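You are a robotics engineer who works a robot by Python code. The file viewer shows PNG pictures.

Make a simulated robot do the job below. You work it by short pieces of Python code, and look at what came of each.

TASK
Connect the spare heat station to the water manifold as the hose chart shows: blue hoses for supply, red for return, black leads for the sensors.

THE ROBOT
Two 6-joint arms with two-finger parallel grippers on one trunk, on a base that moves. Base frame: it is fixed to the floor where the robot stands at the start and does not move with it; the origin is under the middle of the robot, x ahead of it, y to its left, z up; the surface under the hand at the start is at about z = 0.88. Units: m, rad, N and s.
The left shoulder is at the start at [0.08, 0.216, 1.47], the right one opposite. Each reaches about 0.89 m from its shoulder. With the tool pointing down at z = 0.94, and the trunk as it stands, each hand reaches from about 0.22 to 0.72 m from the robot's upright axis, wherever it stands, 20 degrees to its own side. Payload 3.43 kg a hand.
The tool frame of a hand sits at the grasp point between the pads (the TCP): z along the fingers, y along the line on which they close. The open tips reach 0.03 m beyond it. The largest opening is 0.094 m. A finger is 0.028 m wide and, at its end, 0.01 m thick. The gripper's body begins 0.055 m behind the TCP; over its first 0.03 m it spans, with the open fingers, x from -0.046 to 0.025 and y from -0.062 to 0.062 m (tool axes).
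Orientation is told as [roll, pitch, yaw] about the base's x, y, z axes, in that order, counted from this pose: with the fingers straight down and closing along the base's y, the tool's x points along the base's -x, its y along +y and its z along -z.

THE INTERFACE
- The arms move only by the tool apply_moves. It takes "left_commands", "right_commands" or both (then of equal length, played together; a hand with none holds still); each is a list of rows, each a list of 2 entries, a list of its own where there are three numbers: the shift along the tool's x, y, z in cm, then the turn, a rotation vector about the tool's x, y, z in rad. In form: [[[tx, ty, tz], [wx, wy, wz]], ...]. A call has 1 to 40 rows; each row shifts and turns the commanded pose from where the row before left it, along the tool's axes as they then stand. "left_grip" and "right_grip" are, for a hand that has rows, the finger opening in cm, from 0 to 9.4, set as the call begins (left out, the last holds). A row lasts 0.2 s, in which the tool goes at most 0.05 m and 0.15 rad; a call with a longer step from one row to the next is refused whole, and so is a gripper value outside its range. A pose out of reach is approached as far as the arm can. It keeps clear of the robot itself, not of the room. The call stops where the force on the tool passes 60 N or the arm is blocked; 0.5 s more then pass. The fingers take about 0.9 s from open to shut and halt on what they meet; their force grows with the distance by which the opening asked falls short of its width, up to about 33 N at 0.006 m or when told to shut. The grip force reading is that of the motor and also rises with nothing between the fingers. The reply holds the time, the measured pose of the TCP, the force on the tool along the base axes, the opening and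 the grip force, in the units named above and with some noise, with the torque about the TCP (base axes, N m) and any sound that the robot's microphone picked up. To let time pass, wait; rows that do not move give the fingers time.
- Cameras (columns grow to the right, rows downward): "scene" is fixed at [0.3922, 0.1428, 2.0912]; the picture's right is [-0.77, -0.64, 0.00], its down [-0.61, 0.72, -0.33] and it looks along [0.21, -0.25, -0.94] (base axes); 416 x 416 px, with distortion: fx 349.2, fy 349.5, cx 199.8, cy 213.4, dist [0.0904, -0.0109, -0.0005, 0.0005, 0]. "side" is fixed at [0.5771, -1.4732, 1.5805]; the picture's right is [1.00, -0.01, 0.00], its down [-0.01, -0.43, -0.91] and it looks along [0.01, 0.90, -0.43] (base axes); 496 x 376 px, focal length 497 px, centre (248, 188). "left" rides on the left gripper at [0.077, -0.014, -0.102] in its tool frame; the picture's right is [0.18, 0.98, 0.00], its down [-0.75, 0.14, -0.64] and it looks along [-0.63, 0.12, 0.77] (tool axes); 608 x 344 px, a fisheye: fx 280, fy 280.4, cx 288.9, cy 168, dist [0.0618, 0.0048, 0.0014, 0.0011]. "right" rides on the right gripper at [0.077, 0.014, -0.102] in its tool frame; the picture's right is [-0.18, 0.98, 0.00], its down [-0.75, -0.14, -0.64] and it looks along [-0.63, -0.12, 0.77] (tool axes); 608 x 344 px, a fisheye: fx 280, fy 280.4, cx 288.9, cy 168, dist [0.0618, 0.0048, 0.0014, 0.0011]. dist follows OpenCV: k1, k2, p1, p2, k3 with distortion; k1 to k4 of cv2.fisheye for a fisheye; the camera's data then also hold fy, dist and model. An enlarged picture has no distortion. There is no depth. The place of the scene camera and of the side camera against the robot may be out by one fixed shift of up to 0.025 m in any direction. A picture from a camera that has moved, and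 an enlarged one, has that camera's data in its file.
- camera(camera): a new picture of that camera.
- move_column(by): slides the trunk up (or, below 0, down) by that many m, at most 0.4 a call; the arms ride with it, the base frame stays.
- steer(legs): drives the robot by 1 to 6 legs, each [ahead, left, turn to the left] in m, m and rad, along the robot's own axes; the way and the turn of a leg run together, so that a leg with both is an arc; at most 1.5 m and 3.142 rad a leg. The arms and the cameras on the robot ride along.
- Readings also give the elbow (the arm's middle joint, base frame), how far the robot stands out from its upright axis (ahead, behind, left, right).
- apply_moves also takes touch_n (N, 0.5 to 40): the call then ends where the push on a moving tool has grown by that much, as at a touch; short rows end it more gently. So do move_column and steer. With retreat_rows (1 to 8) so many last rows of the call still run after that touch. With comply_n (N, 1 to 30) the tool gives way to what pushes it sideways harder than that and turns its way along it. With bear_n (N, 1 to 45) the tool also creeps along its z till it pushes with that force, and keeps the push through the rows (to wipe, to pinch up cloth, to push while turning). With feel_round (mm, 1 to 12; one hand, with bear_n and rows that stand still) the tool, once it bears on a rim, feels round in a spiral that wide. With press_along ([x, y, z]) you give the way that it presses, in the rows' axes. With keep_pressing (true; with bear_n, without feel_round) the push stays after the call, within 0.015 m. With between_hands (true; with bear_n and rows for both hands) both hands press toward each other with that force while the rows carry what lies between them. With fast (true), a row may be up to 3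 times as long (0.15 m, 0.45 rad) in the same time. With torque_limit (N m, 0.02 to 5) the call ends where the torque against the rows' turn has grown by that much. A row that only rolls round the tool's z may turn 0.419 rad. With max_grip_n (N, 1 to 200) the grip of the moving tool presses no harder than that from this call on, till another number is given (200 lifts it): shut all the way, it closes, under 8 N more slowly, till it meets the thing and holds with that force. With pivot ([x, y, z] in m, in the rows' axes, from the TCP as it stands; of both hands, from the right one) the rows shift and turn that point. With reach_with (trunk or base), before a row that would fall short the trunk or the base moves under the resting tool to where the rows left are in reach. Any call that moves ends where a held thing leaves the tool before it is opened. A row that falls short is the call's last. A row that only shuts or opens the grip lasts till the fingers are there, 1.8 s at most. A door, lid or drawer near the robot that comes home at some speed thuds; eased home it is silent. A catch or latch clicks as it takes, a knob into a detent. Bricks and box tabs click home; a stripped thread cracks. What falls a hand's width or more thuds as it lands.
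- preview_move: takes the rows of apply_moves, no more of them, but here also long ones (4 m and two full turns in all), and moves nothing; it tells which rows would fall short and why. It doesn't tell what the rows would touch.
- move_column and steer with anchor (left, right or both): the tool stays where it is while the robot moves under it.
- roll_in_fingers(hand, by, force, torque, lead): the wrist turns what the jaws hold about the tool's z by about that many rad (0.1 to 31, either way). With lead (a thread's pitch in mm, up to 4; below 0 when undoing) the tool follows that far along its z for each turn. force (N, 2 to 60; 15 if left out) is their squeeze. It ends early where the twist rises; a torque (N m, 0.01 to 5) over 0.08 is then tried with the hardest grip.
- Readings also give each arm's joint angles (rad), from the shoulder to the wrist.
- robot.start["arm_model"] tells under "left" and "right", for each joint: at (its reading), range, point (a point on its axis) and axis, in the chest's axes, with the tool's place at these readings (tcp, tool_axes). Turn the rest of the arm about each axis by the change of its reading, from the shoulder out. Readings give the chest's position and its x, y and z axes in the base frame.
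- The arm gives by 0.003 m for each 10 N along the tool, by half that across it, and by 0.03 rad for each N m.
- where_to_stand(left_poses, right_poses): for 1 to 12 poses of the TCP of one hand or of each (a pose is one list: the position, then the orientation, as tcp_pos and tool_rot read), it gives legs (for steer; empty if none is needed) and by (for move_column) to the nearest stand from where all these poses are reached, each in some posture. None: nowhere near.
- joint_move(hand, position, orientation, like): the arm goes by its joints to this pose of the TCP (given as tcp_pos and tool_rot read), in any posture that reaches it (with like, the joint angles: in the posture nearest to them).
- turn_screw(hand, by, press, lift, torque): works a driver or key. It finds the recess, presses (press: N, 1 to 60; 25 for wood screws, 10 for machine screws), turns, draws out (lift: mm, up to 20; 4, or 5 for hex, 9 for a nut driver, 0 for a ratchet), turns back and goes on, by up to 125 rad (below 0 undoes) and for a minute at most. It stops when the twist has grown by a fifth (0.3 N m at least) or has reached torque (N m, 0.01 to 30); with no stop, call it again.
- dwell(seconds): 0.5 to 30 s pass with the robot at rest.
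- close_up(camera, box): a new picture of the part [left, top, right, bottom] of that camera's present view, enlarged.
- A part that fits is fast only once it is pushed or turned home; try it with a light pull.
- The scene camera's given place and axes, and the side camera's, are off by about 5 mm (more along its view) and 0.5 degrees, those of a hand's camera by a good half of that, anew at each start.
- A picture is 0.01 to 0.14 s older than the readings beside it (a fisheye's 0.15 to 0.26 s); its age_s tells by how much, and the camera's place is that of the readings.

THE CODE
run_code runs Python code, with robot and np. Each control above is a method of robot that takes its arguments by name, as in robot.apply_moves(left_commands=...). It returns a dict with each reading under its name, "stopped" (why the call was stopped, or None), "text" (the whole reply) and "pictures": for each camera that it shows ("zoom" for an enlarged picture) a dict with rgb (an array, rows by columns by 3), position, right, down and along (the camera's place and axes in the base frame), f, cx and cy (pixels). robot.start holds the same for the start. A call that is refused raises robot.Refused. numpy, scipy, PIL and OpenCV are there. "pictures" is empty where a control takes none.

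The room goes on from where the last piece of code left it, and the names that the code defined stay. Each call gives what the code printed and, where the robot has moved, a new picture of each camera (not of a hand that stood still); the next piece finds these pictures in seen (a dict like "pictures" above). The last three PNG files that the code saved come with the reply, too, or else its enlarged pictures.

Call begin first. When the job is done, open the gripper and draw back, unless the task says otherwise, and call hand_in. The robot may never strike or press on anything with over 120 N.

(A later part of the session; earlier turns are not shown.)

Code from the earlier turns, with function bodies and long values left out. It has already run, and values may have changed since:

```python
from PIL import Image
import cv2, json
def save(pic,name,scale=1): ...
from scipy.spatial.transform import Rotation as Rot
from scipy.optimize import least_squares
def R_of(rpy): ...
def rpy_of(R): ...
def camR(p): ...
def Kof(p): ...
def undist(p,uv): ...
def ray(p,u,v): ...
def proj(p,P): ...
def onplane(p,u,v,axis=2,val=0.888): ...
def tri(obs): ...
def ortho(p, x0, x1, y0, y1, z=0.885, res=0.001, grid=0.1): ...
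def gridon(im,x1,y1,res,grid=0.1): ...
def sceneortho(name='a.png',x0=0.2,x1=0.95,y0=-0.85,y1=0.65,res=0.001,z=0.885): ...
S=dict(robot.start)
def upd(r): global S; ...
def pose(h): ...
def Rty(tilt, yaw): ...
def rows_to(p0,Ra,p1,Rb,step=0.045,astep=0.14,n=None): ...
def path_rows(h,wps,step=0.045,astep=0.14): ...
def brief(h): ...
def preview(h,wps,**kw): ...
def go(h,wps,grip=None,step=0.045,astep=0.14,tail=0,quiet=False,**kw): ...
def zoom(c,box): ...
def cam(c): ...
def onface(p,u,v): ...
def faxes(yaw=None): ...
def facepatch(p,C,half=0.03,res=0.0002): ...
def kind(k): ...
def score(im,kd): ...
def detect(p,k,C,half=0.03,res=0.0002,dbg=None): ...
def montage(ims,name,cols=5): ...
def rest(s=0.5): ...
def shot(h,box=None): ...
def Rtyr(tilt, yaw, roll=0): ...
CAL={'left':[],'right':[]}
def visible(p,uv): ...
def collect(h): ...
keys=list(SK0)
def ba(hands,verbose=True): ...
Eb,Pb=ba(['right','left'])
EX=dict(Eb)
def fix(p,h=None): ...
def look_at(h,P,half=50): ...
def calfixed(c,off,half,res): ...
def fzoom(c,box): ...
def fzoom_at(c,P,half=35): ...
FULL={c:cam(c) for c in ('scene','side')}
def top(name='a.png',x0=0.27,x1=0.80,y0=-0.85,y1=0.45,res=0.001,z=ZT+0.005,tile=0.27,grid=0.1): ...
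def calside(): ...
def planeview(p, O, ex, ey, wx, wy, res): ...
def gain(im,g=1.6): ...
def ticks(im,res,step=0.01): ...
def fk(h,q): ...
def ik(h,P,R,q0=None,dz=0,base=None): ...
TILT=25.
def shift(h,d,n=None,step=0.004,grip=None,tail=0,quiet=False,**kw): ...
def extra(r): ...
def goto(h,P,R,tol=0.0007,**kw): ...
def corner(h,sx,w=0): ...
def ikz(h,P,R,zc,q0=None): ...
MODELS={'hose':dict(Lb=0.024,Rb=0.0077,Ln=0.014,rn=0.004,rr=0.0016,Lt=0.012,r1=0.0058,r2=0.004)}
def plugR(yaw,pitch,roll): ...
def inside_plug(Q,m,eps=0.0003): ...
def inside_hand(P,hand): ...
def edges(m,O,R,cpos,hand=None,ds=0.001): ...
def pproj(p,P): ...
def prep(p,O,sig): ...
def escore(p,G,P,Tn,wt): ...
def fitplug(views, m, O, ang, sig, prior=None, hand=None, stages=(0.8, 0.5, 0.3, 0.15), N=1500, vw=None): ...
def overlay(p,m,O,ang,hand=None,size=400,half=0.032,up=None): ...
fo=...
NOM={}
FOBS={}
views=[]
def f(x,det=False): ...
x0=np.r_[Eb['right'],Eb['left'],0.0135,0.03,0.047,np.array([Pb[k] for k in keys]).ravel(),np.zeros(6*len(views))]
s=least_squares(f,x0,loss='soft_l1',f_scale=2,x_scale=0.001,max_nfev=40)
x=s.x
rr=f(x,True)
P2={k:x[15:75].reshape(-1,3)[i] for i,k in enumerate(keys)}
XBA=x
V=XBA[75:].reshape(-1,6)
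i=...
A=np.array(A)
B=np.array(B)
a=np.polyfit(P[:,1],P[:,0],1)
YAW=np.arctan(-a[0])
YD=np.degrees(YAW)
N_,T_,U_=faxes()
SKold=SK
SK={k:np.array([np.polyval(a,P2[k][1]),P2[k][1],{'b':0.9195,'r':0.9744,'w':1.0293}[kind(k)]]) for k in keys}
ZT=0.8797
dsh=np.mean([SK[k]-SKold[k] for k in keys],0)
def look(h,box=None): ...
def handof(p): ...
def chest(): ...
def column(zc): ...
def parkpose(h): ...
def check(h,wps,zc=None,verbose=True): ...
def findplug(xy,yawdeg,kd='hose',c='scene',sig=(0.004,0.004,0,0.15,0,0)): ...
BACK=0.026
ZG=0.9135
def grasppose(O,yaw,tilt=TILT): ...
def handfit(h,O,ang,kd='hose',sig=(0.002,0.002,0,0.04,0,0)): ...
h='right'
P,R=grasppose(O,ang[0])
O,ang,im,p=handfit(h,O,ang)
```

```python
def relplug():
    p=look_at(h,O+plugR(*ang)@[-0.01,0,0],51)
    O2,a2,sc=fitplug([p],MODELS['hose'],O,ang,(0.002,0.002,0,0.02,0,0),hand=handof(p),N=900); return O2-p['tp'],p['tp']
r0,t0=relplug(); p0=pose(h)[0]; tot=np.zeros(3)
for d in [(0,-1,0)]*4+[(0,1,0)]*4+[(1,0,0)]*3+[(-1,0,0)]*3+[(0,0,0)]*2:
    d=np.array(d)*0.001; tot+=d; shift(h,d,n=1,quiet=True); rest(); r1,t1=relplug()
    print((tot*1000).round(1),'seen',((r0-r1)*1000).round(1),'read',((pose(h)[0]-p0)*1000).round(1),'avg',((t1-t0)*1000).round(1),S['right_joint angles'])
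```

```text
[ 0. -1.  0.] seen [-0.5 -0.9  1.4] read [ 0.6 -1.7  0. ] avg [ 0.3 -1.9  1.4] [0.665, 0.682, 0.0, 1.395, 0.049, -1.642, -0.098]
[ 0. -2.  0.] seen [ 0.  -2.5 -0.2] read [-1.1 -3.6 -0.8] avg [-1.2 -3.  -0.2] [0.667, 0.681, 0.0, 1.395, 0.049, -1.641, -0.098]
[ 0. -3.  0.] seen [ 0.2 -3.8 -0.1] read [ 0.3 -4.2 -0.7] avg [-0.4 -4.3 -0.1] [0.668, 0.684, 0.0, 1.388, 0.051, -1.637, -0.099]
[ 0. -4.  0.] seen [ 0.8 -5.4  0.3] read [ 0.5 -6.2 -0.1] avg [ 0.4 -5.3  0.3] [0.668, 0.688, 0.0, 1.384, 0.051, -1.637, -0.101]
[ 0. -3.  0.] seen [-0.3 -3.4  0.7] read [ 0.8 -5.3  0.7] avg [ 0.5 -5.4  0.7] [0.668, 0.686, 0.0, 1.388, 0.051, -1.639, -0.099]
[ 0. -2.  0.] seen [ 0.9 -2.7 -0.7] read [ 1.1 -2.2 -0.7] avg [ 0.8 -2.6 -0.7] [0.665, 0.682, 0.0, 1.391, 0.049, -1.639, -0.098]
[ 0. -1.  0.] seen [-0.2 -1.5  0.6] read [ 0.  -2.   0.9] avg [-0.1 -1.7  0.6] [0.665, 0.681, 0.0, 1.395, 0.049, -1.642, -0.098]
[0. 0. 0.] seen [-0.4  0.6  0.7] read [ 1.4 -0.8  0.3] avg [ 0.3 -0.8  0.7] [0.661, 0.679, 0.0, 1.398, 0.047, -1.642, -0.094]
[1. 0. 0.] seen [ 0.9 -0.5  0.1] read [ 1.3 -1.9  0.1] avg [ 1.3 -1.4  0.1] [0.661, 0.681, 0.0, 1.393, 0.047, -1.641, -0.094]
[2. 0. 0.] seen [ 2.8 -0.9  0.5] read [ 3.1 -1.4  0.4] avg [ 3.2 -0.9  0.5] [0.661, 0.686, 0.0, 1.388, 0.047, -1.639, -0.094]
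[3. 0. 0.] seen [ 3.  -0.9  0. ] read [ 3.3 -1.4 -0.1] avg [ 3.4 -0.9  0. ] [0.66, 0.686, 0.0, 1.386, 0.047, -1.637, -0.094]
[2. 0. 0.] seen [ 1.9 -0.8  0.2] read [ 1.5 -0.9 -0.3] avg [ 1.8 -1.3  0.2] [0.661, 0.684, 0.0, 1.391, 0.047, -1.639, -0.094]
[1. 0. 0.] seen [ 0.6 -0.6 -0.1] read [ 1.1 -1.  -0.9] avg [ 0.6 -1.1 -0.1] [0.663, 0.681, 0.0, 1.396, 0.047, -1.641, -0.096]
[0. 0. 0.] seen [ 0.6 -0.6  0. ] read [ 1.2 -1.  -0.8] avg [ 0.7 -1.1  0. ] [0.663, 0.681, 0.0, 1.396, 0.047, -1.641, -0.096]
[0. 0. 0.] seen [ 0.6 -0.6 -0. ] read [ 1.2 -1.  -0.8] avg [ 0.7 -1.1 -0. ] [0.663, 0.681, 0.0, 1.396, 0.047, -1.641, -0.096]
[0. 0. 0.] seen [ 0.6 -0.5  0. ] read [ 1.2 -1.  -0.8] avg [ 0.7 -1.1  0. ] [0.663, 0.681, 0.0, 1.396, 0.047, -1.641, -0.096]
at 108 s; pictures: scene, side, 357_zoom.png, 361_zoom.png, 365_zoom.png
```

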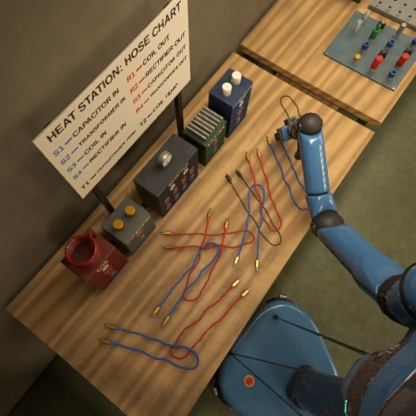

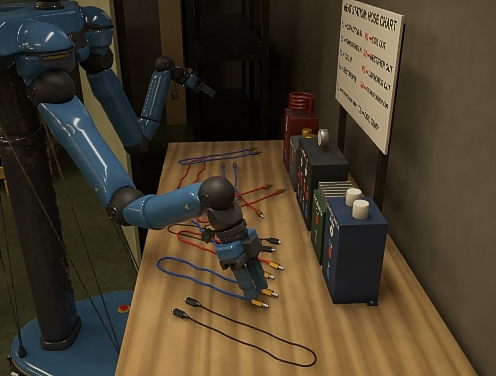

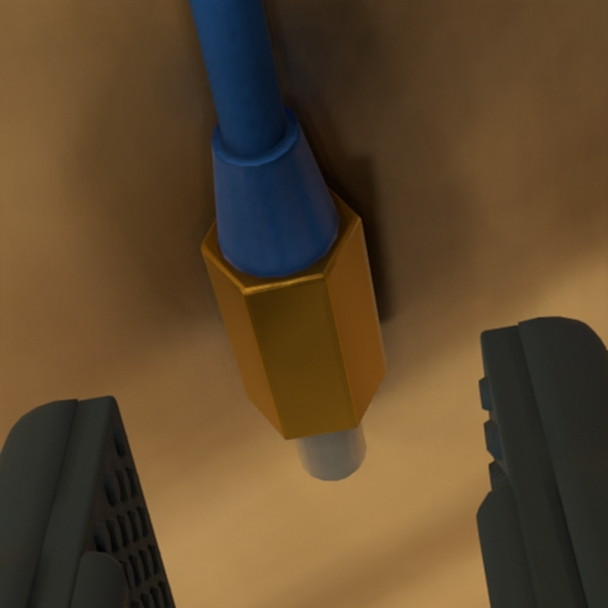

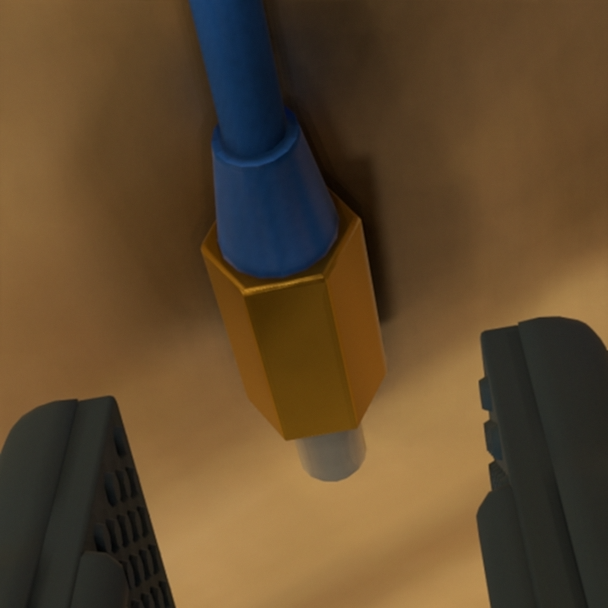

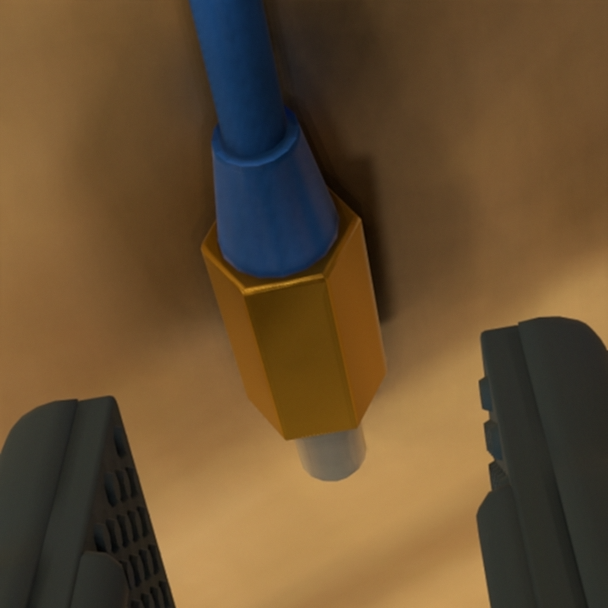

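```python
def descend(h,O,ang,kd='hose',tilt=TILT):
    P,R=grasppose(O,ang[0],tilt)
    go(h,[(P+[0,0,0.005],R)],quiet=True,step=0.01); rest()
    q=pose(h)[0]; d=P-q; d[2]=0
    if np.linalg.norm(d)>0.0012: shift(h,d,n=1,quiet=True)
    r=shift(h,[0,0,-0.010],step=0.001,touch_n=2.5,quiet=True); rest(); zt=pose(h)[0][2]
    print('touch' if r['stopped'] else 'NO TOUCH','z-P %.1f mm'%((zt-P[2])*1000),S[h+'_force'])
    O2,a2,im,p=handfit(h,O,ang,kd)
    # the finger touches the table: correct for the height error of the reading
    dz=p['tp'][2]-(P[2]-0.0007); v=O2+[0,0,0.004]-p['position']; O2c=O2+v*(dz/v[2])*(abs(dz)<0.003); O2c[2]=O2[2]
    Pn,_=grasppose(O2c,a2[0],tilt); d=Pn-p['tp']; d[2]=0; u=plugR(a2[0],0,0)
    print('dz %.1f; to go along %.1f, left %.1f mm; yaw off %.1f'%(dz*1000,d@u[:,0]*1000,d@u[:,1]*1000,np.degrees(a2[0]-ang[0])))
    return O2,a2,d,im,zt-P[2]
O,ang,im,p=handfit(h,O,ang)
O,ang,d,im,dzt=descend(h,O,ang)
shift(h,d+[0,0,0.0008],n=1); rest()
r=shift(h,[0,0,0],n=1,grip=0,tail=2); rest(); print(brief(h))
def sideview(P,half=41,size=(992,752)):
    z=fzoom_at('side',P,half); return np.array(Image.fromarray(gain(z['rgb'],1.4)).resize(size,Image.LANCZOS)),z
s1,zs1=sideview(O,size=(660,500)); p=look_at(h,O+plugR(*ang)@[-0.01,0,0],51)
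montage([im,s1,gain(p['rgb'][::-1,::-1])],'a.png')
```

```text
hand fit [ 0.6109 -0.614   0.8865] [-31.9   0.    0. ] score 0.68 moved [ 0.1 -0.6  0. ]
touch z-P -0.6 mm [0.4, 0.3, 1.0]
hand fit [ 0.6119 -0.6138  0.8865] [-31.8   0.    0. ] score 0.70 moved [1.  0.1 0. ]
dz 0.4; to go along -0.3, left 0.3 mm; yaw off 0.1
right pos [ 0.5877 -0.6003  0.9137] rpy(deg) [  0.  -25.  -31.8] F [0.1, 0.7, 0.4] w 0.0321 gf 0.1 | None []
right pos [ 0.5879 -0.5993  0.9135] rpy(deg) [  0.  -25.  -31.8] F [-0.2, 0.4, 0.0] w 0.0145 gf 32.7 | None []
right pos [ 0.5879 -0.5993  0.9135] rpy(deg) [  0.  -25.  -31.8] F [-0.6, -0.2, 0.0] w 0.0145 gf 33.2
at 115 s; pictures: scene, right, side, a.png
```

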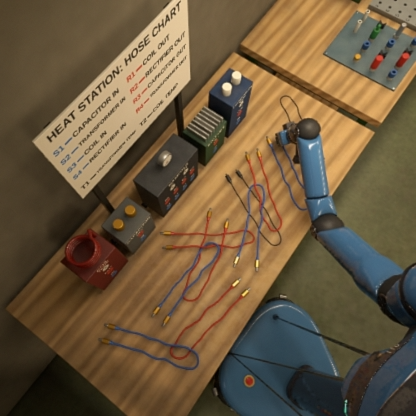

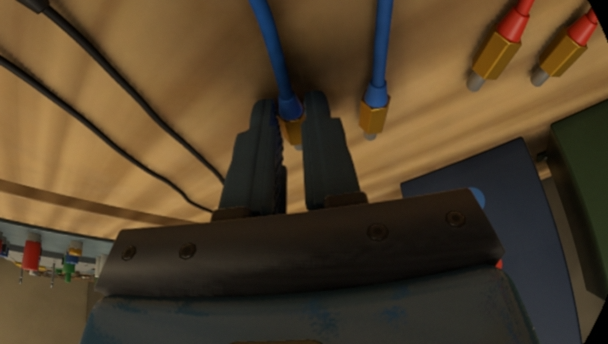

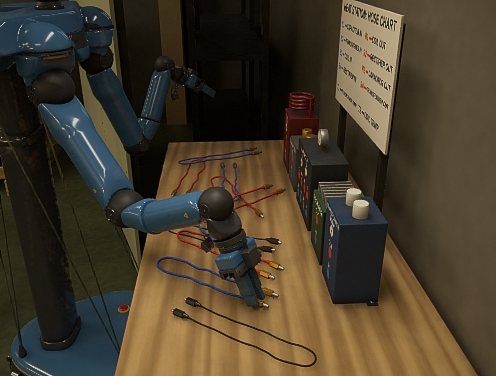

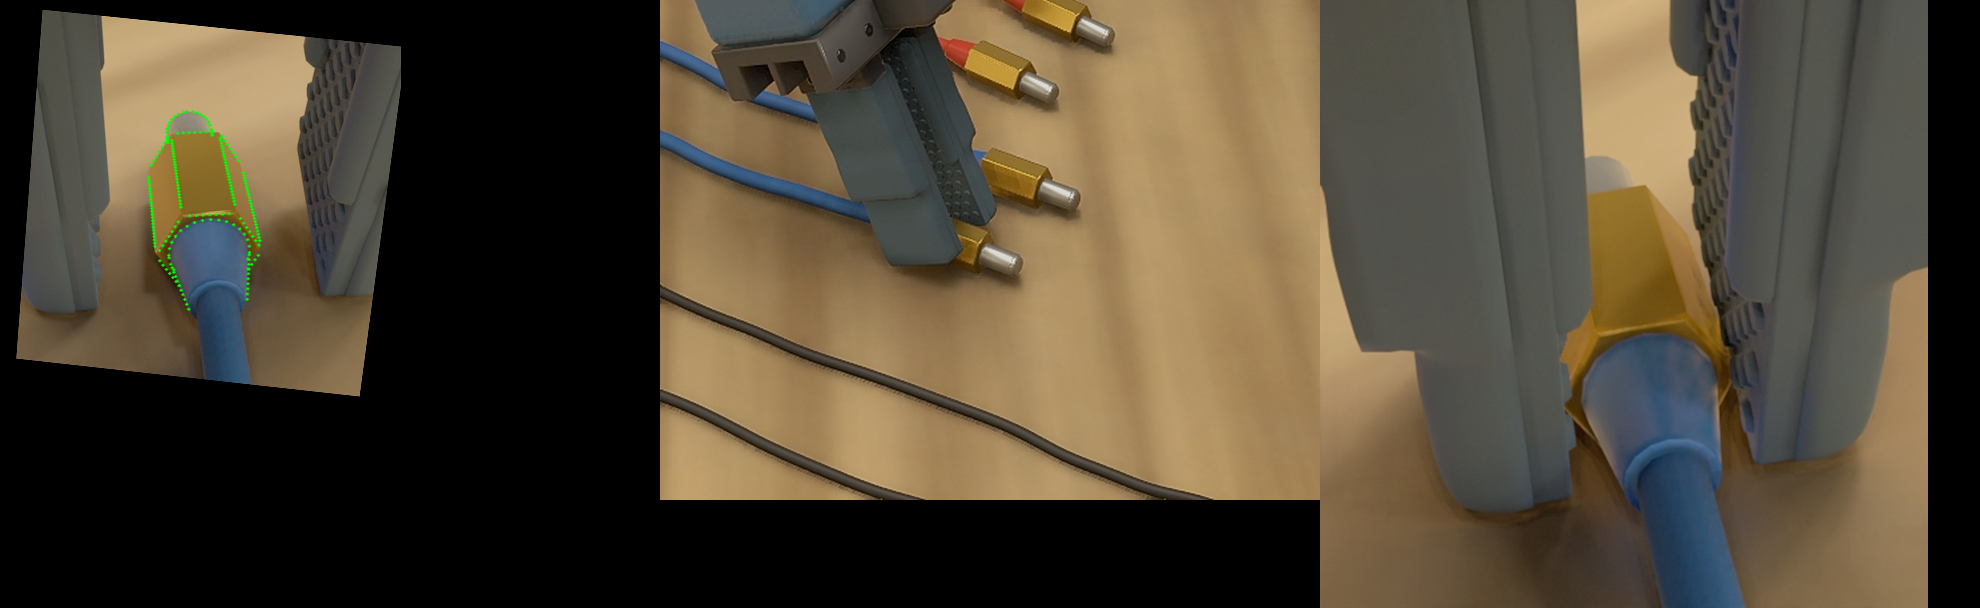

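```python
G={}
def setgrasp(h,O,ang,kd='hose'):
    tp,tR=pose(h); Ot=tR.T@(O-tp); Ot[1]=0; Rt=tR.T@plugR(*ang); G[h]=dict(O=Ot,R=Rt,kd=kd)
def angs(R):
    y,p,r=Rot.from_matrix(R).as_euler('ZYX'); return np.array([y,-p,r])
def held(h,tp=None,tR=None):
    if tp is None: tp,tR=pose(h)
    return tp+tR@G[h]['O'],angs(tR@G[h]['R'])
def toolfor(h,O,yaw=None,pitch=0.):
    # tool pose that puts the held plug's front face at O with this heading; the tool's y stays level
    yaw=YAW if yaw is None else yaw; ax=G[h]['R'][:,0]
    t=np.arctan2(ax[2],-ax[0])+pitch; R=Rty(np.degrees(t),0); w=R@ax
    R=Rty(np.degrees(t),np.degrees(yaw-np.arctan2(w[1],w[0]))); return O-R@G[h]['O'],R
def inhand(h,sig=(0.0015,0.0005,0.0015,0.02,0.06,0.2),side=True,store=True):
    m=MODELS[G[h]['kd']]; O,ang=held(h); p=look_at(h,O+plugR(*ang)@[-0.008,0,0],51); O,ang=held(h,p['tp'],p['tR'])
    O1,a1,sc=fitplug([p],m,O,ang,sig,hand=handof(p),stages=(0.6,0.4,0.25,0.12),N=2500); ims=[overlay(p,m,O1,a1,handof(p),size=500,half=0.026)]
    def rep(nm,O1,a1,sc):
        tip=O1+plugR(*a1)[:,0]*m['Ln']; print(nm,'score %.2f'%sc,'O tool',(p['tR'].T@(O1-p['tp'])*1000).round(1),'tip tool',(p['tR'].T@(tip-p['tp'])*1000).round(1),'ang',np.degrees(a1).round(1),'tip',tip)
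    rep('guess',O,ang,0); rep('hand',O1,a1,sc)
    if side:
        z=fzoom_at('side',O1,41); O2,a2,sc2=fitplug([z],m,O1,a1,(0.002,0.0001,0.002,0.001,0.06,0.05),hand=handof(p),stages=(0.8,0.5,0.3)); rep('side',O2,a2,sc2); ims.append(overlay(z,m,O2,a2,handof(p),size=500,half=0.04))
    if store: G[h].update(O=p['tR'].T@(O1-p['tp']),R=p['tR'].T@plugR(*a1))
    return ims
setgrasp(h,O,ang)
shift(h,[0,0,0.04],step=0.01)
P,R=toolfor(h,SK['traI']-0.034*N_); print(P,np.degrees(rpy_of(R)),check(h,[(P,R),(P+0.034*N_,R)]))
go(h,[(P,R)],step=0.02,astep=0.08); rest()
ims=inhand(h); montage(ims,'a.png')
```

```text
right pos [ 0.5885 -0.5989  0.9533] rpy(deg) [  0.1 -25.1 -31.7] F [0.3, 0.5, -0.6] w 0.0145 gf 33.2 | None []
check right err 0.000 margin (np.float64(0.38), 5) elbow z 1.02 end q [ 0.54  1.09  0.    0.6   0.24 -1.33 -0.6 ]
[ 0.6979 -0.5495  0.9465] [  0.     -25.0383   3.0221] True
right pos [ 0.6957 -0.5493  0.9477] rpy(deg) [  0.1 -24.7   2.9] F [-0.6, -0.1, -0.9] w 0.0145 gf 32.4 | err mm [-2.2  0.2  1.2] rad 0.007
guess score 0.00 O tool [-14.   -0.   36.3] tip tool [-26.7  -0.   42.3] ang [ 3.  -0.4  0.2] tip [ 0.7381 -0.5468  0.9199]
hand score 0.54 O tool [-14.4  -0.7  38.6] tip tool [-27.   -1.2  44.7] ang [ 1.  -1.3 -0.2] tip [ 0.7394 -0.548   0.9179]
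side score 0.77 O tool [-13.8  -0.7  37.1] tip tool [-26.6  -1.2  42.8] ang [ 0.9  0.6 -0.7] tip [ 0.7383 -0.548   0.9194]
at 118 s; pictures: scene, right, side, a.png
```

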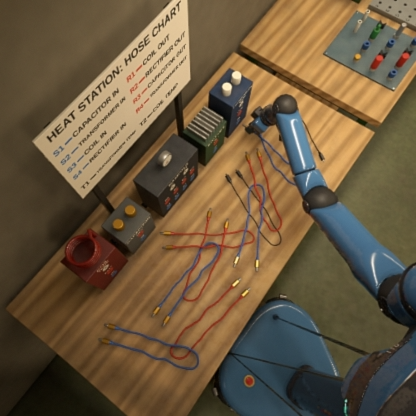

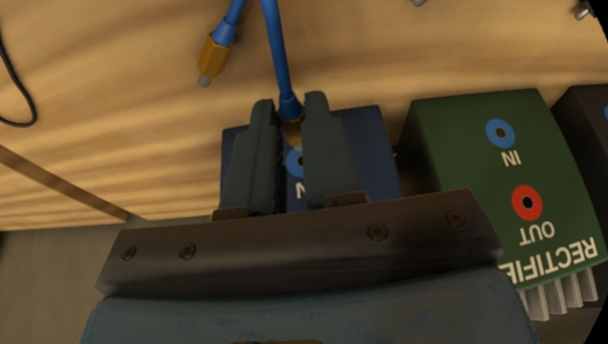

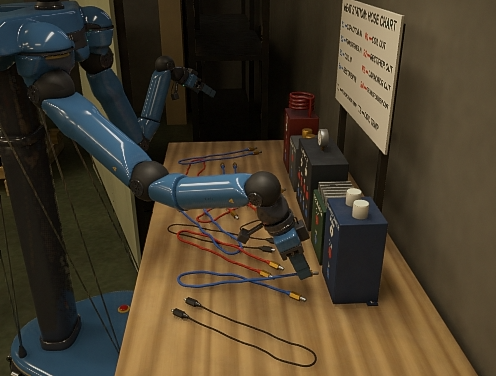

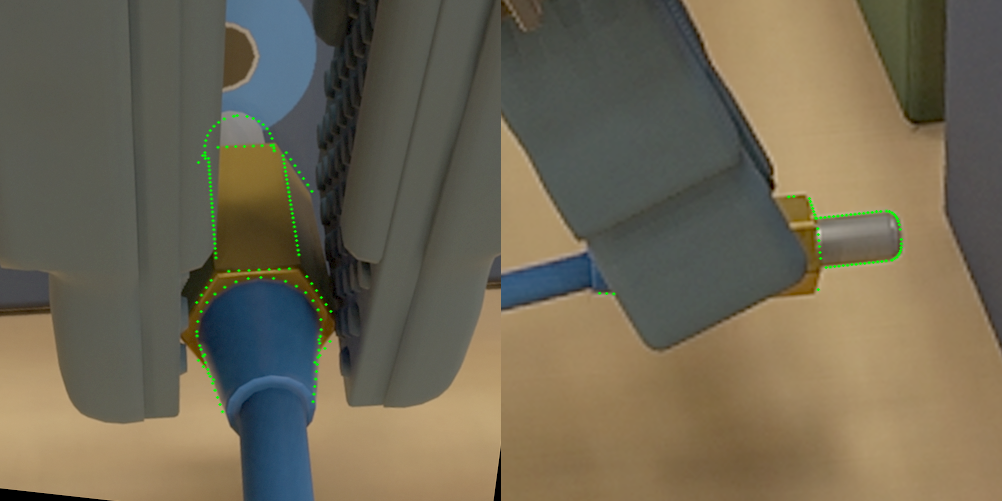

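```python
def inside_hand(P,hand):
    tp,tR,w=hand; Q=(P-tp)@tR; ay=np.abs(Q[...,1])
    f=(np.abs(Q[...,0])<0.0148)&(Q[...,2]<0.0312)&(Q[...,2]>-0.06)&(ay>w/2-np.where(Q[...,2]<0.0095,0.0032,0.0002))&(ay<w/2+np.where(Q[...,2]>0.008,0.013,0.019))
    b=(Q[...,2]<-0.05)&(Q[...,2]>-0.2)&(Q[...,0]>-0.048)&(Q[...,0]<0.027)&(ay<0.062)
    return f|b
G[h]['O']=np.array([-0.014,0,0.0363]); G[h]['R']=Rty(25,0).T@plugR(0,0,0)
ims=inhand(h,sig=(0.001,0.0004,0.001,0.012,0.04,0.1))
def holefit(p,k,hand,dbg=None):
    # fit the visible part of the ring and hole rim on the face plane
    m=MODELS[G[p['hand']]['kd']] if p['hand'] in G else None; C=SK[k]; p['_R']=camR(p)
    a=np.linspace(0,2*np.pi,120,endpoint=False); dirs=np.cos(a)[:,None]*T_+np.sin(a)[:,None]*U_; tn=-np.sin(a)[:,None]*T_+np.cos(a)[:,None]*U_
    rs=(0.0128,0.0051,0.0045) if kind(k)!='w' else (0.0128,RH_W[0],RH_W[1])
    pts=np.concatenate([r*dirs for r in rs]); tns=np.concatenate([tn]*3); wt=np.r_[np.ones(120)*2,np.ones(240)*0.5]
    best=np.zeros(2)
    for sg,rg,st in ((0.4,0.004,0.0003),(0.12,0.0006,0.0001)):
        P=C+best[0]*T_+best[1]*U_+pts; d=p['position']-P; d/=np.linalg.norm(d,axis=1)[:,None]
        Q=P[:,None]+d[:,None]*np.arange(0.001,0.14,0.001)[None,:,None]; occ=inside_hand(Q,(hand[0],hand[1],hand[2]-0.0008)).any(1)
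        if m is not None:
            O,ang=held(p['hand'],hand[0],hand[1]); occ|=inside_plug((Q-O)@plugR(*ang),dict(m,rr=0),eps=-0.0004).any(1)
        g=np.arange(-rg,rg+1e-9,st); D=np.array([[u,v] for u in g for v in g])+best; Gd=prep(p,C,sg)
        sc=escore(p,Gd,C+(D[:,:1]*T_+D[:,1:]*U_)[:,None]+pts[~occ],tns[~occ],wt[~occ])/max(wt[~occ].sum(),1); best=D[sc.argmax()]
    X=C+best[0]*T_+best[1]*U_
    return X,sc.max(),(~occ).mean(),X+pts[~occ]
RH_W=(0.0037,0.0032)
def alignview(h,k,fit=True,sig=(0.0007,0.0003,0.0007,0.01,0.03,0.1)):
    m=MODELS[G[h]['kd']]; O,ang=held(h); p=look_at(h,O+plugR(*ang)@[-0.002,0,0],51); O,ang=held(h,p['tp'],p['tR']); hand=handof(p)
    if fit:
        O1,a1,sc=fitplug([p],m,O,ang,sig,hand=hand,stages=(0.5,0.3,0.12),N=1500)
        print(' plug refit score %.2f moved %s dang %s'%(sc,((O1-O)*1000).round(1),np.degrees(a1-ang).round(1))); O,ang=O1,a1; G[h].update(O=p['tR'].T@(O-p['tp']),R=p['tR'].T@plugR(*ang))
    X,sc,vis,pp=holefit(p,k,hand); tip=O+plugR(*ang)[:,0]*m['Ln']; e=X-tip
    print(' hole score %.2f vis %.2f off map (left %.1f, up %.1f); tip->hole: ahead %.1f left %.1f up %.1f mm; yaw %.1f pitch %.1f'%(sc,vis,(X-SK[k])@T_*1000,(X-SK[k])[2]*1000,e@N_*1000,e@T_*1000,e[2]*1000,np.degrees(ang[0]-YAW),np.degrees(ang[1])))
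    q=dict(p); im=p['rgb'].copy()
    for u,v in proj(p,pp): cv2.circle(im,(int(u*16),int(v*16)),12,(255,255,0),-1,cv2.LINE_AA,4)
    q['rgb']=im
    return e,sc,overlay(q,m,O,ang,hand,size=500,half=0.028)
e,sc,im=alignview(h,'traI'); ims.append(im)
P,R=toolfor(h,SK['traI']-0.019*N_); go(h,[(P,R)],step=0.005); rest()
e,sc,im=alignview(h,'traI'); ims.append(im); montage(ims,'a.png',4)
```

```text
guess score 0.00 O tool [-14.    0.   36.3] tip tool [-26.7  -0.   42.2] ang [ 3.  -0.3  0.2] tip [ 0.738  -0.5468  0.92  ]
hand score 0.75 O tool [-14.5   0.1  37.5] tip tool [-27.2   0.1  43.3] ang [2.7 0.2 2.2] tip [ 0.739  -0.5467  0.9192]
side score 0.76 O tool [-13.6   0.1  37.7] tip tool [-26.2   0.1  43.7] ang [ 2.7 -0.6  1.7] tip [ 0.7382 -0.5467  0.9185]
 plug refit score 0.75 moved [ 0.3 -0.  -0.2] dang [ 0.   0.1 -0.1]
 hole score 0.73 vis 0.09 off map (left 0.4, up -1.1); tip->hole: ahead 20.5 left -0.2 up -0.6 mm; yaw -0.3 pitch 0.3
right pos [ 0.7136 -0.5498  0.9468] rpy(deg) [  0.2 -24.6   3.3] F [0.1, -0.2, -1.2] w 0.0145 gf 33.1 | err mm [ 1.7 -0.9 -1.2] rad 0.006
 plug refit score 0.77 moved [ 0.2 -0.  -0.2] dang [ 0.1  0.6 -0.6]
 hole score 0.76 vis 0.15 off map (left -0.7, up -1.0); tip->hole: ahead 3.2 left -0.1 up -0.1 mm; yaw 0.2 pitch 0.9
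at 120 s; pictures: scene, right, side
```

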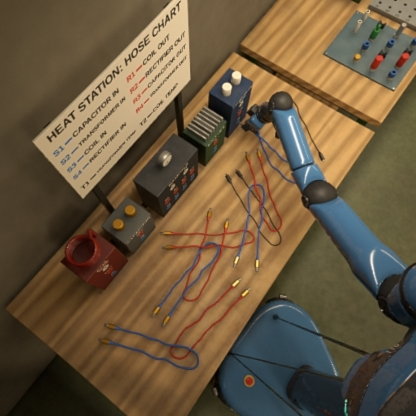

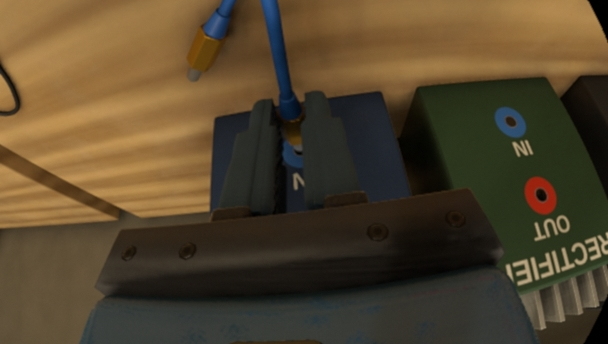

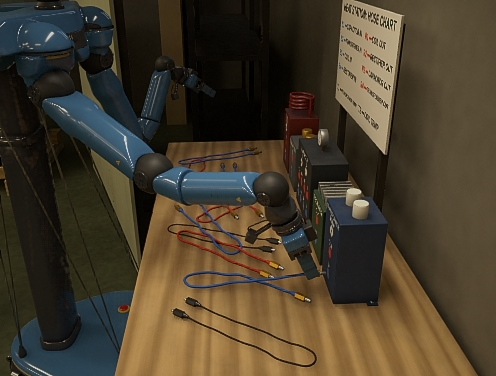

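View /workdir/runs/start0/a.png

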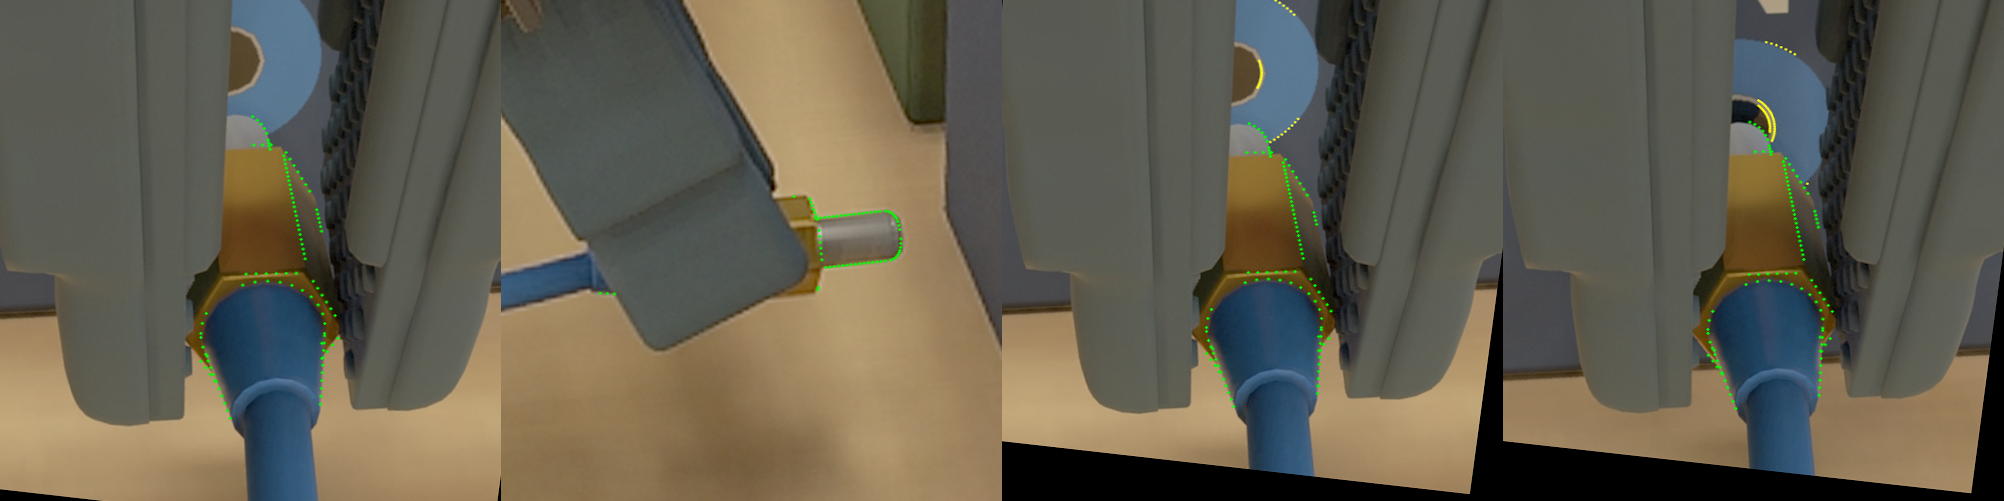

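```python
def inside_hand(P,hand):
    tp,tR,w=hand; Q=(P-tp)@tR; ay=np.abs(Q[...,1])
    f=(np.abs(Q[...,0])<0.0148)&(Q[...,2]<0.0312)&(Q[...,2]>-0.06)&(ay>w/2-np.where(Q[...,2]<0.0095,0.0021,0.0002))&(ay<w/2+np.where(Q[...,2]>0.008,0.013,0.019))
    b=(Q[...,2]<-0.05)&(Q[...,2]>-0.2)&(Q[...,0]>-0.048)&(Q[...,0]<0.027)&(ay<0.062)
    return f|b
def gap(h,k): return (SK[k]-held(h)[0])@N_*1000
def Fl(h): F=np.array(S[h+'_force']); return np.array([F@N_,F@T_,F[2]]).round(1)
for i in range(6):
    r=shift(h,0.003*N_,step=0.001,touch_n=10,quiet=True); F0=Fl(h); ex_=extra(r); r2=rest()
    print('gap %.1f'%gap(h,'traI'),F0,Fl(h),S[h+'_width'],ex_,extra(r2))
    if r['stopped'] or Fl(h)[0]<-8: break
s1,z=sideview(SK['traI']); Image.fromarray(s1).save('b.png')
```

```text
gap 13.5 [-0.4 -0.1  0. ] [-0.2 -1.2 -0.6] 0.0145 [] []
gap 12.0 [ 0.5 -0.4  0.3] [-0.2 -0.4 -0.2] 0.0145 [] []
gap 10.3 [-1.8  1.1 -1.5] [-1.4  0.9 -1.8] 0.0145 [] []
gap 7.6 [-4.1  2.4 -1.8] [-6.   1.1 -2.1] 0.0145 [] []
gap 4.3 [-4.2 -0.3 -1.8] [-4.6  0.4 -1.8] 0.0145 [] []
gap 3.8 [-8.6  1.1 -1.4] [-7.7  0.8 -0.9] 0.0145 [] []
at 129 s; pictures: scene, right, side, b.png
```

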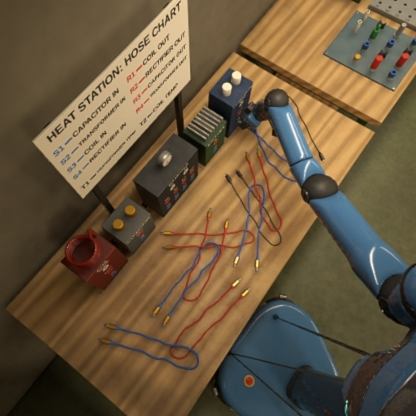

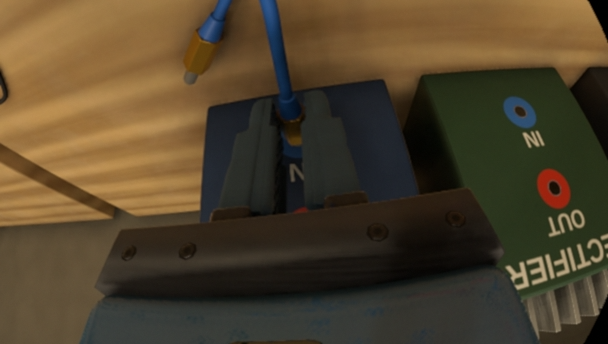

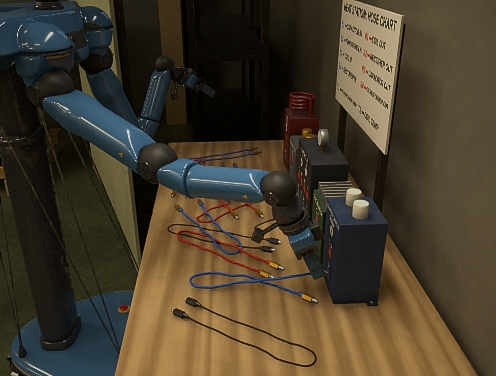

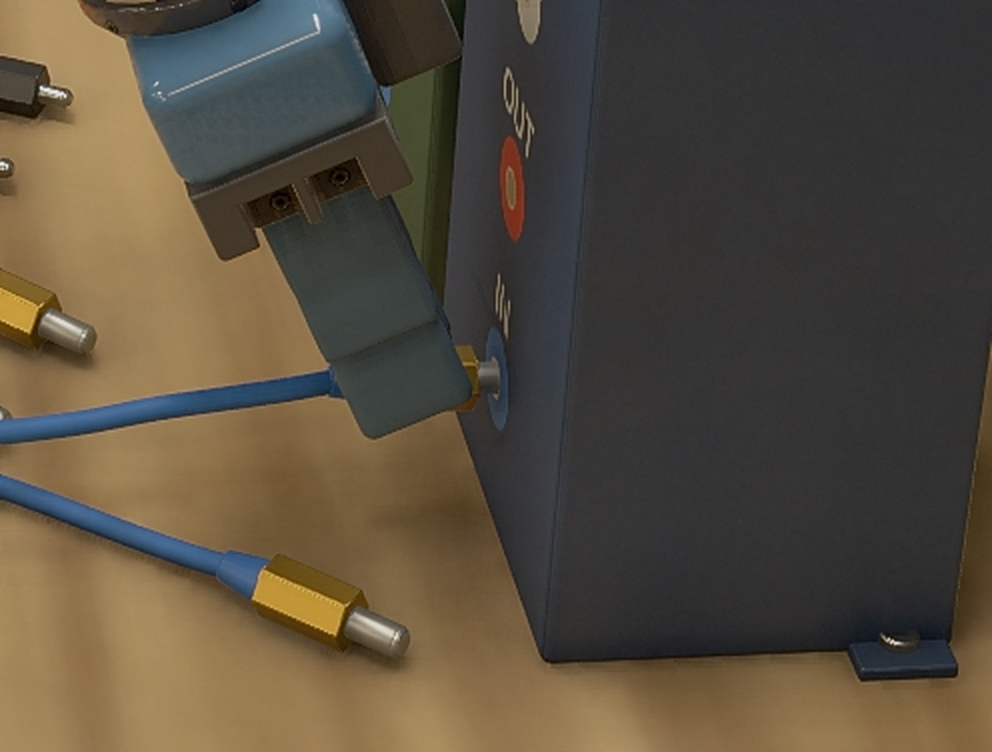

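```python
for i in range(8):
    r=shift(h,0.0012*N_,step=0.0006,touch_n=12,quiet=True); F0=Fl(h); ex_=extra(r); r2=rest()
    print('gap %.1f'%gap(h,'traI'),F0,Fl(h),S[h+'_width'],ex_,extra(r2))
    if r['stopped'] or Fl(h)[0]<-20: break
s1,z=sideview(SK['traI']); p=look_at(h,SK['traI']-0.012*N_,51)
montage([s1,gain(p['rgb'][::-1,::-1])],'b.png')
```

```text
gap 3.7 [-8.   2.  -1.6] [-10.2   1.1  -1.1] 0.0145 [] []
gap 3.5 [-10.8   2.6  -1.4] [-10.6   1.4  -0.5] 0.0145 [] []
gap 2.2 [-12.1   1.9  -1.4] [-12.8   2.5  -1.1] 0.0145 [] []
gap 2.2 [-13.3   1.9  -1.8] [-13.2   1.7  -0.6] 0.0145 [] []
gap 1.7 [-15.9   1.6  -1.2] [-15.9   1.9  -2.6] 0.0145 [] []
gap -2.3 [-10.9   1.   -1.9] [-11.1   1.7  -2. ] 0.0145 ['heard: snap'] []
gap -2.6 [-12.2   1.9  -1.3] [-13.    2.1  -1.8] 0.0145 [] []
gap -1.7 [-15.    1.4  -1.2] [-15.8   2.1  -1.8] 0.0145 [] []
at 138 s; pictures: scene, right, side, b.png
```

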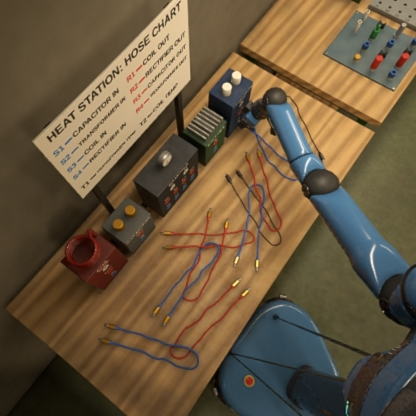

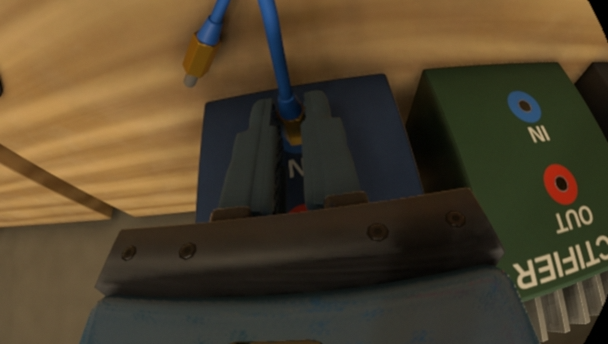

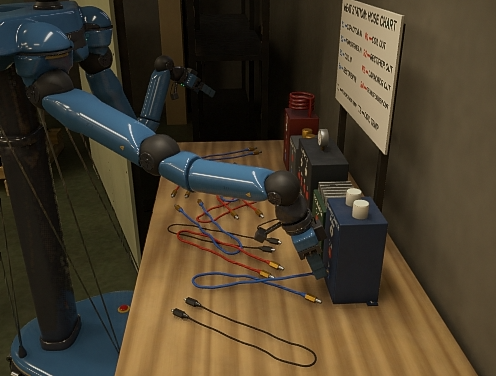

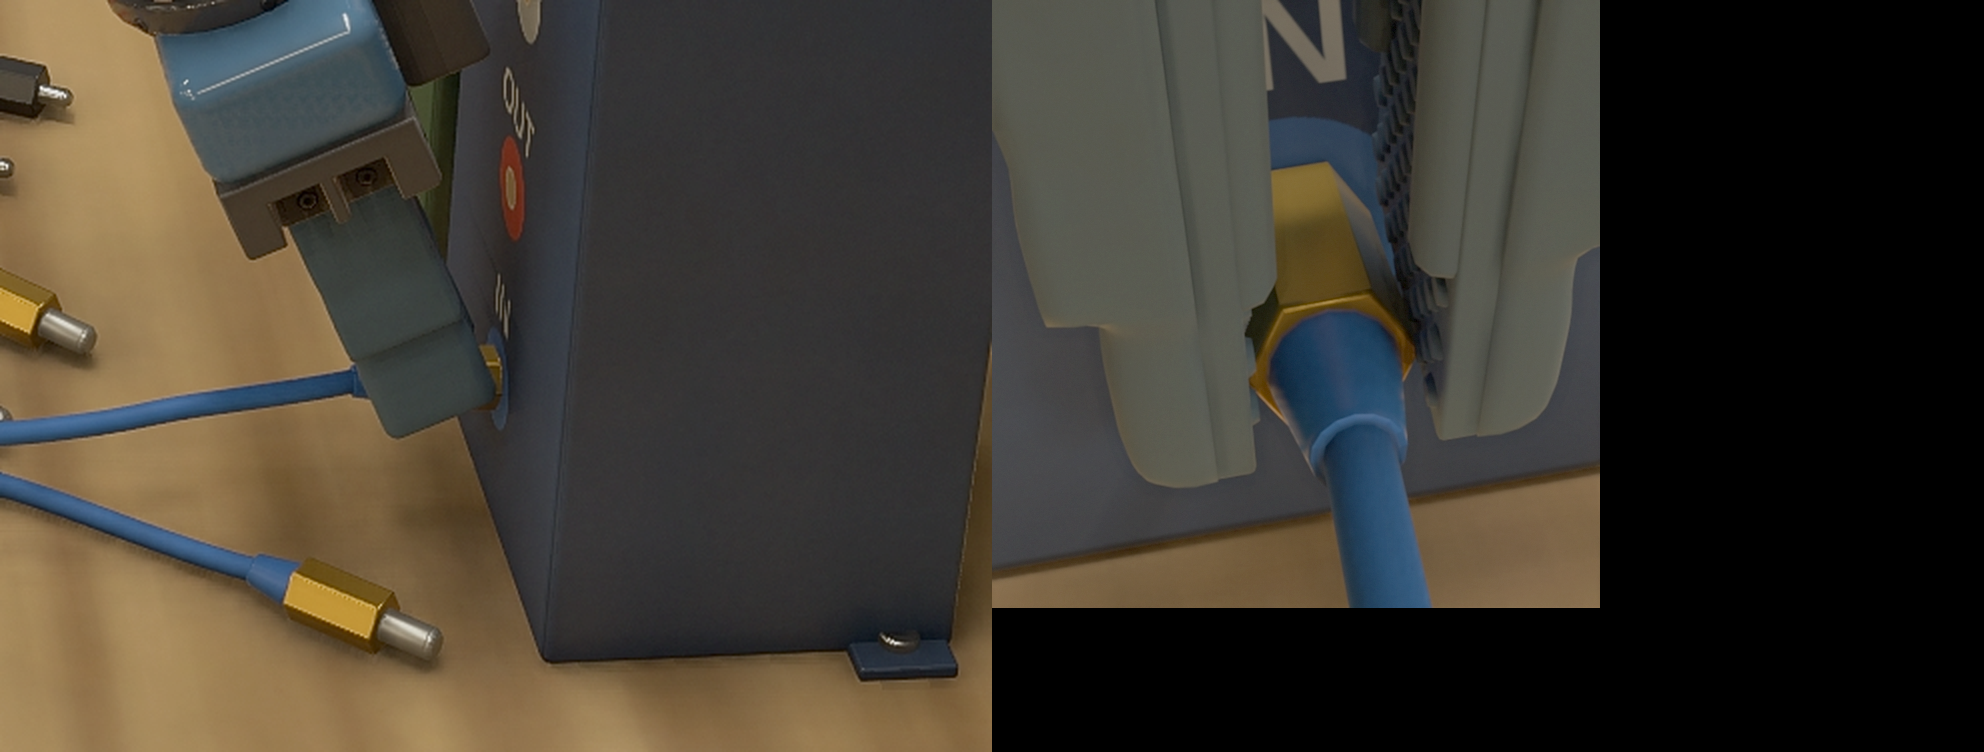

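```python
def meanF(h,s=0.6): rest(s); return Fl(h)
def pulltest(h,k,pull=4.0):
    F=meanF(h); g0=gap(h,k)
    for i in range(7):
        if F[0]>=pull-1: break
        d=min(0.005,max(0.0008,(pull-F[0])*0.00035)); shift(h,-d*N_,step=0.001,quiet=True); F=meanF(h); print('  pull: gap %.1f'%gap(h,k),F)
        if gap(h,k)-g0>5: print('  CAME OUT'); return False
    ok=F[0]>=pull-1
    shift(h,np.clip(F[0]*0.0004,0,0.003)*N_+np.clip(F[1]*0.0003,-.002,.002)*T_+np.clip(F[2]*0.0003,-.002,.002)*U_,n=2,quiet=True); F=meanF(h); print('  relaxed: gap %.1f'%gap(h,k),F); return ok
print(pulltest(h,'traI'))
def release(h,w=2.4,up=0.05):
    shift(h,[0,0,0],n=1,grip=w,tail=2,quiet=True); G.pop(h,None)
    p,R=pose(h); go(h,[(p-0.004*N_+[0,0,0.012],R),(p-0.03*N_+[0,0,up],R)],step=0.008)
release(h); rest()
s1,z=sideview(SK['traI'],size=(660,500)); p=look_at(h,SK['traI']-0.012*N_,51)
montage([s1,gain(p['rgb'][::-1,::-1])],'b.png')
```

```text
pull: gap -1.7 [-4.6  0.1 -1.6]
  pull: gap -1.7 [-0.1 -1.3 -1.2]
  pull: gap -1.1 [ 5.7 -1.  -0.7]
  relaxed: gap -1.0 [ 1.1  1.4 -1.8]
True
right pos [ 0.7017 -0.5505  0.997 ] rpy(deg) [ -0.3 -24.6   3.7] F [0.2, 0.2, -0.7] w 0.0234 gf 0.1 | err mm [-0.9  0.4 -1.8] rad 0.003
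at 148 s; pictures: scene, right, side, b.png
```

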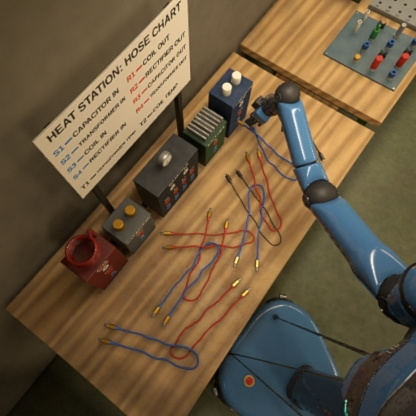

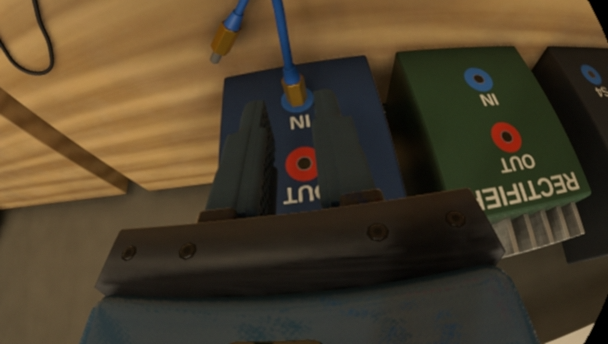

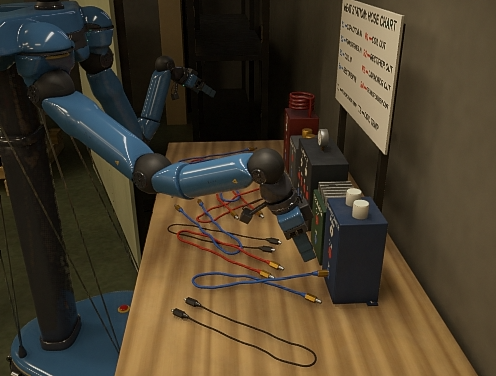

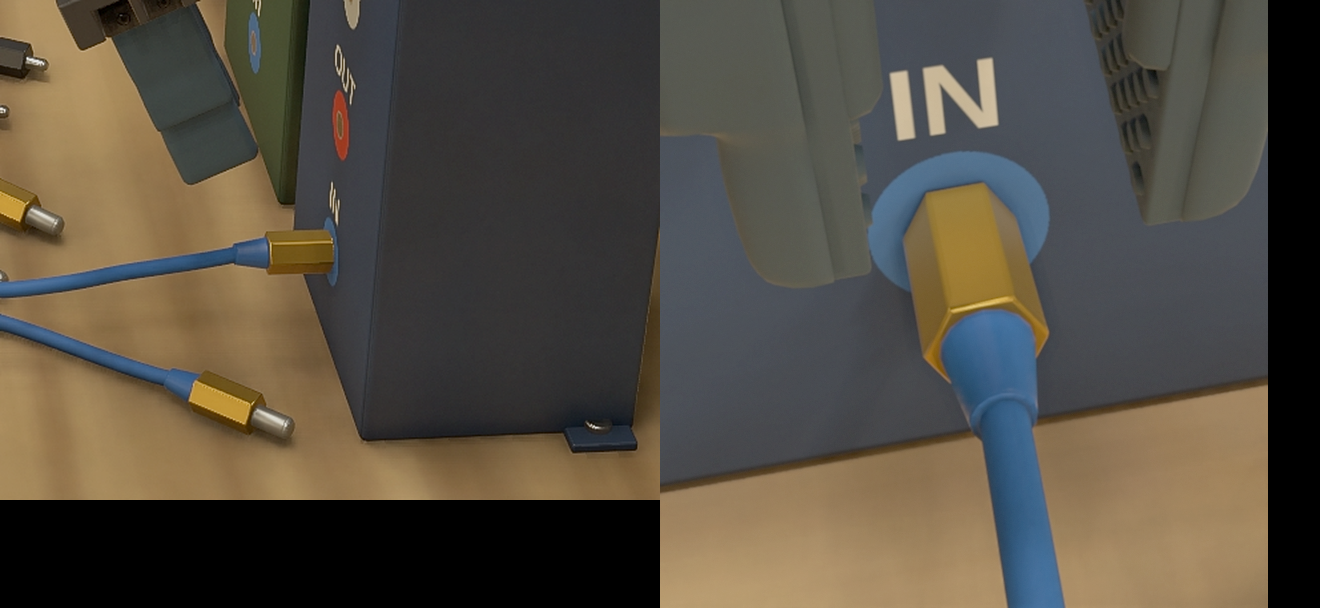

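```python
go(h,[((0.60,-0.62,1.05),Rty(35,-15)),parkpose(h)]); rest()
im=top('a.png',x0=0.3,x1=0.82,y0=-0.85,y1=-0.05,res=0.0007)
```

```text
right pos [ 0.3994 -0.5607  1.0744] rpy(deg) [  0.5 -55.3 -40.6] F [0.7, 0.4, -0.6] w 0.0234 gf 0.0 | err mm [-0.6 -0.7  2.9] rad 0.008
at 151 s; pictures: scene, right, side, a.png
```

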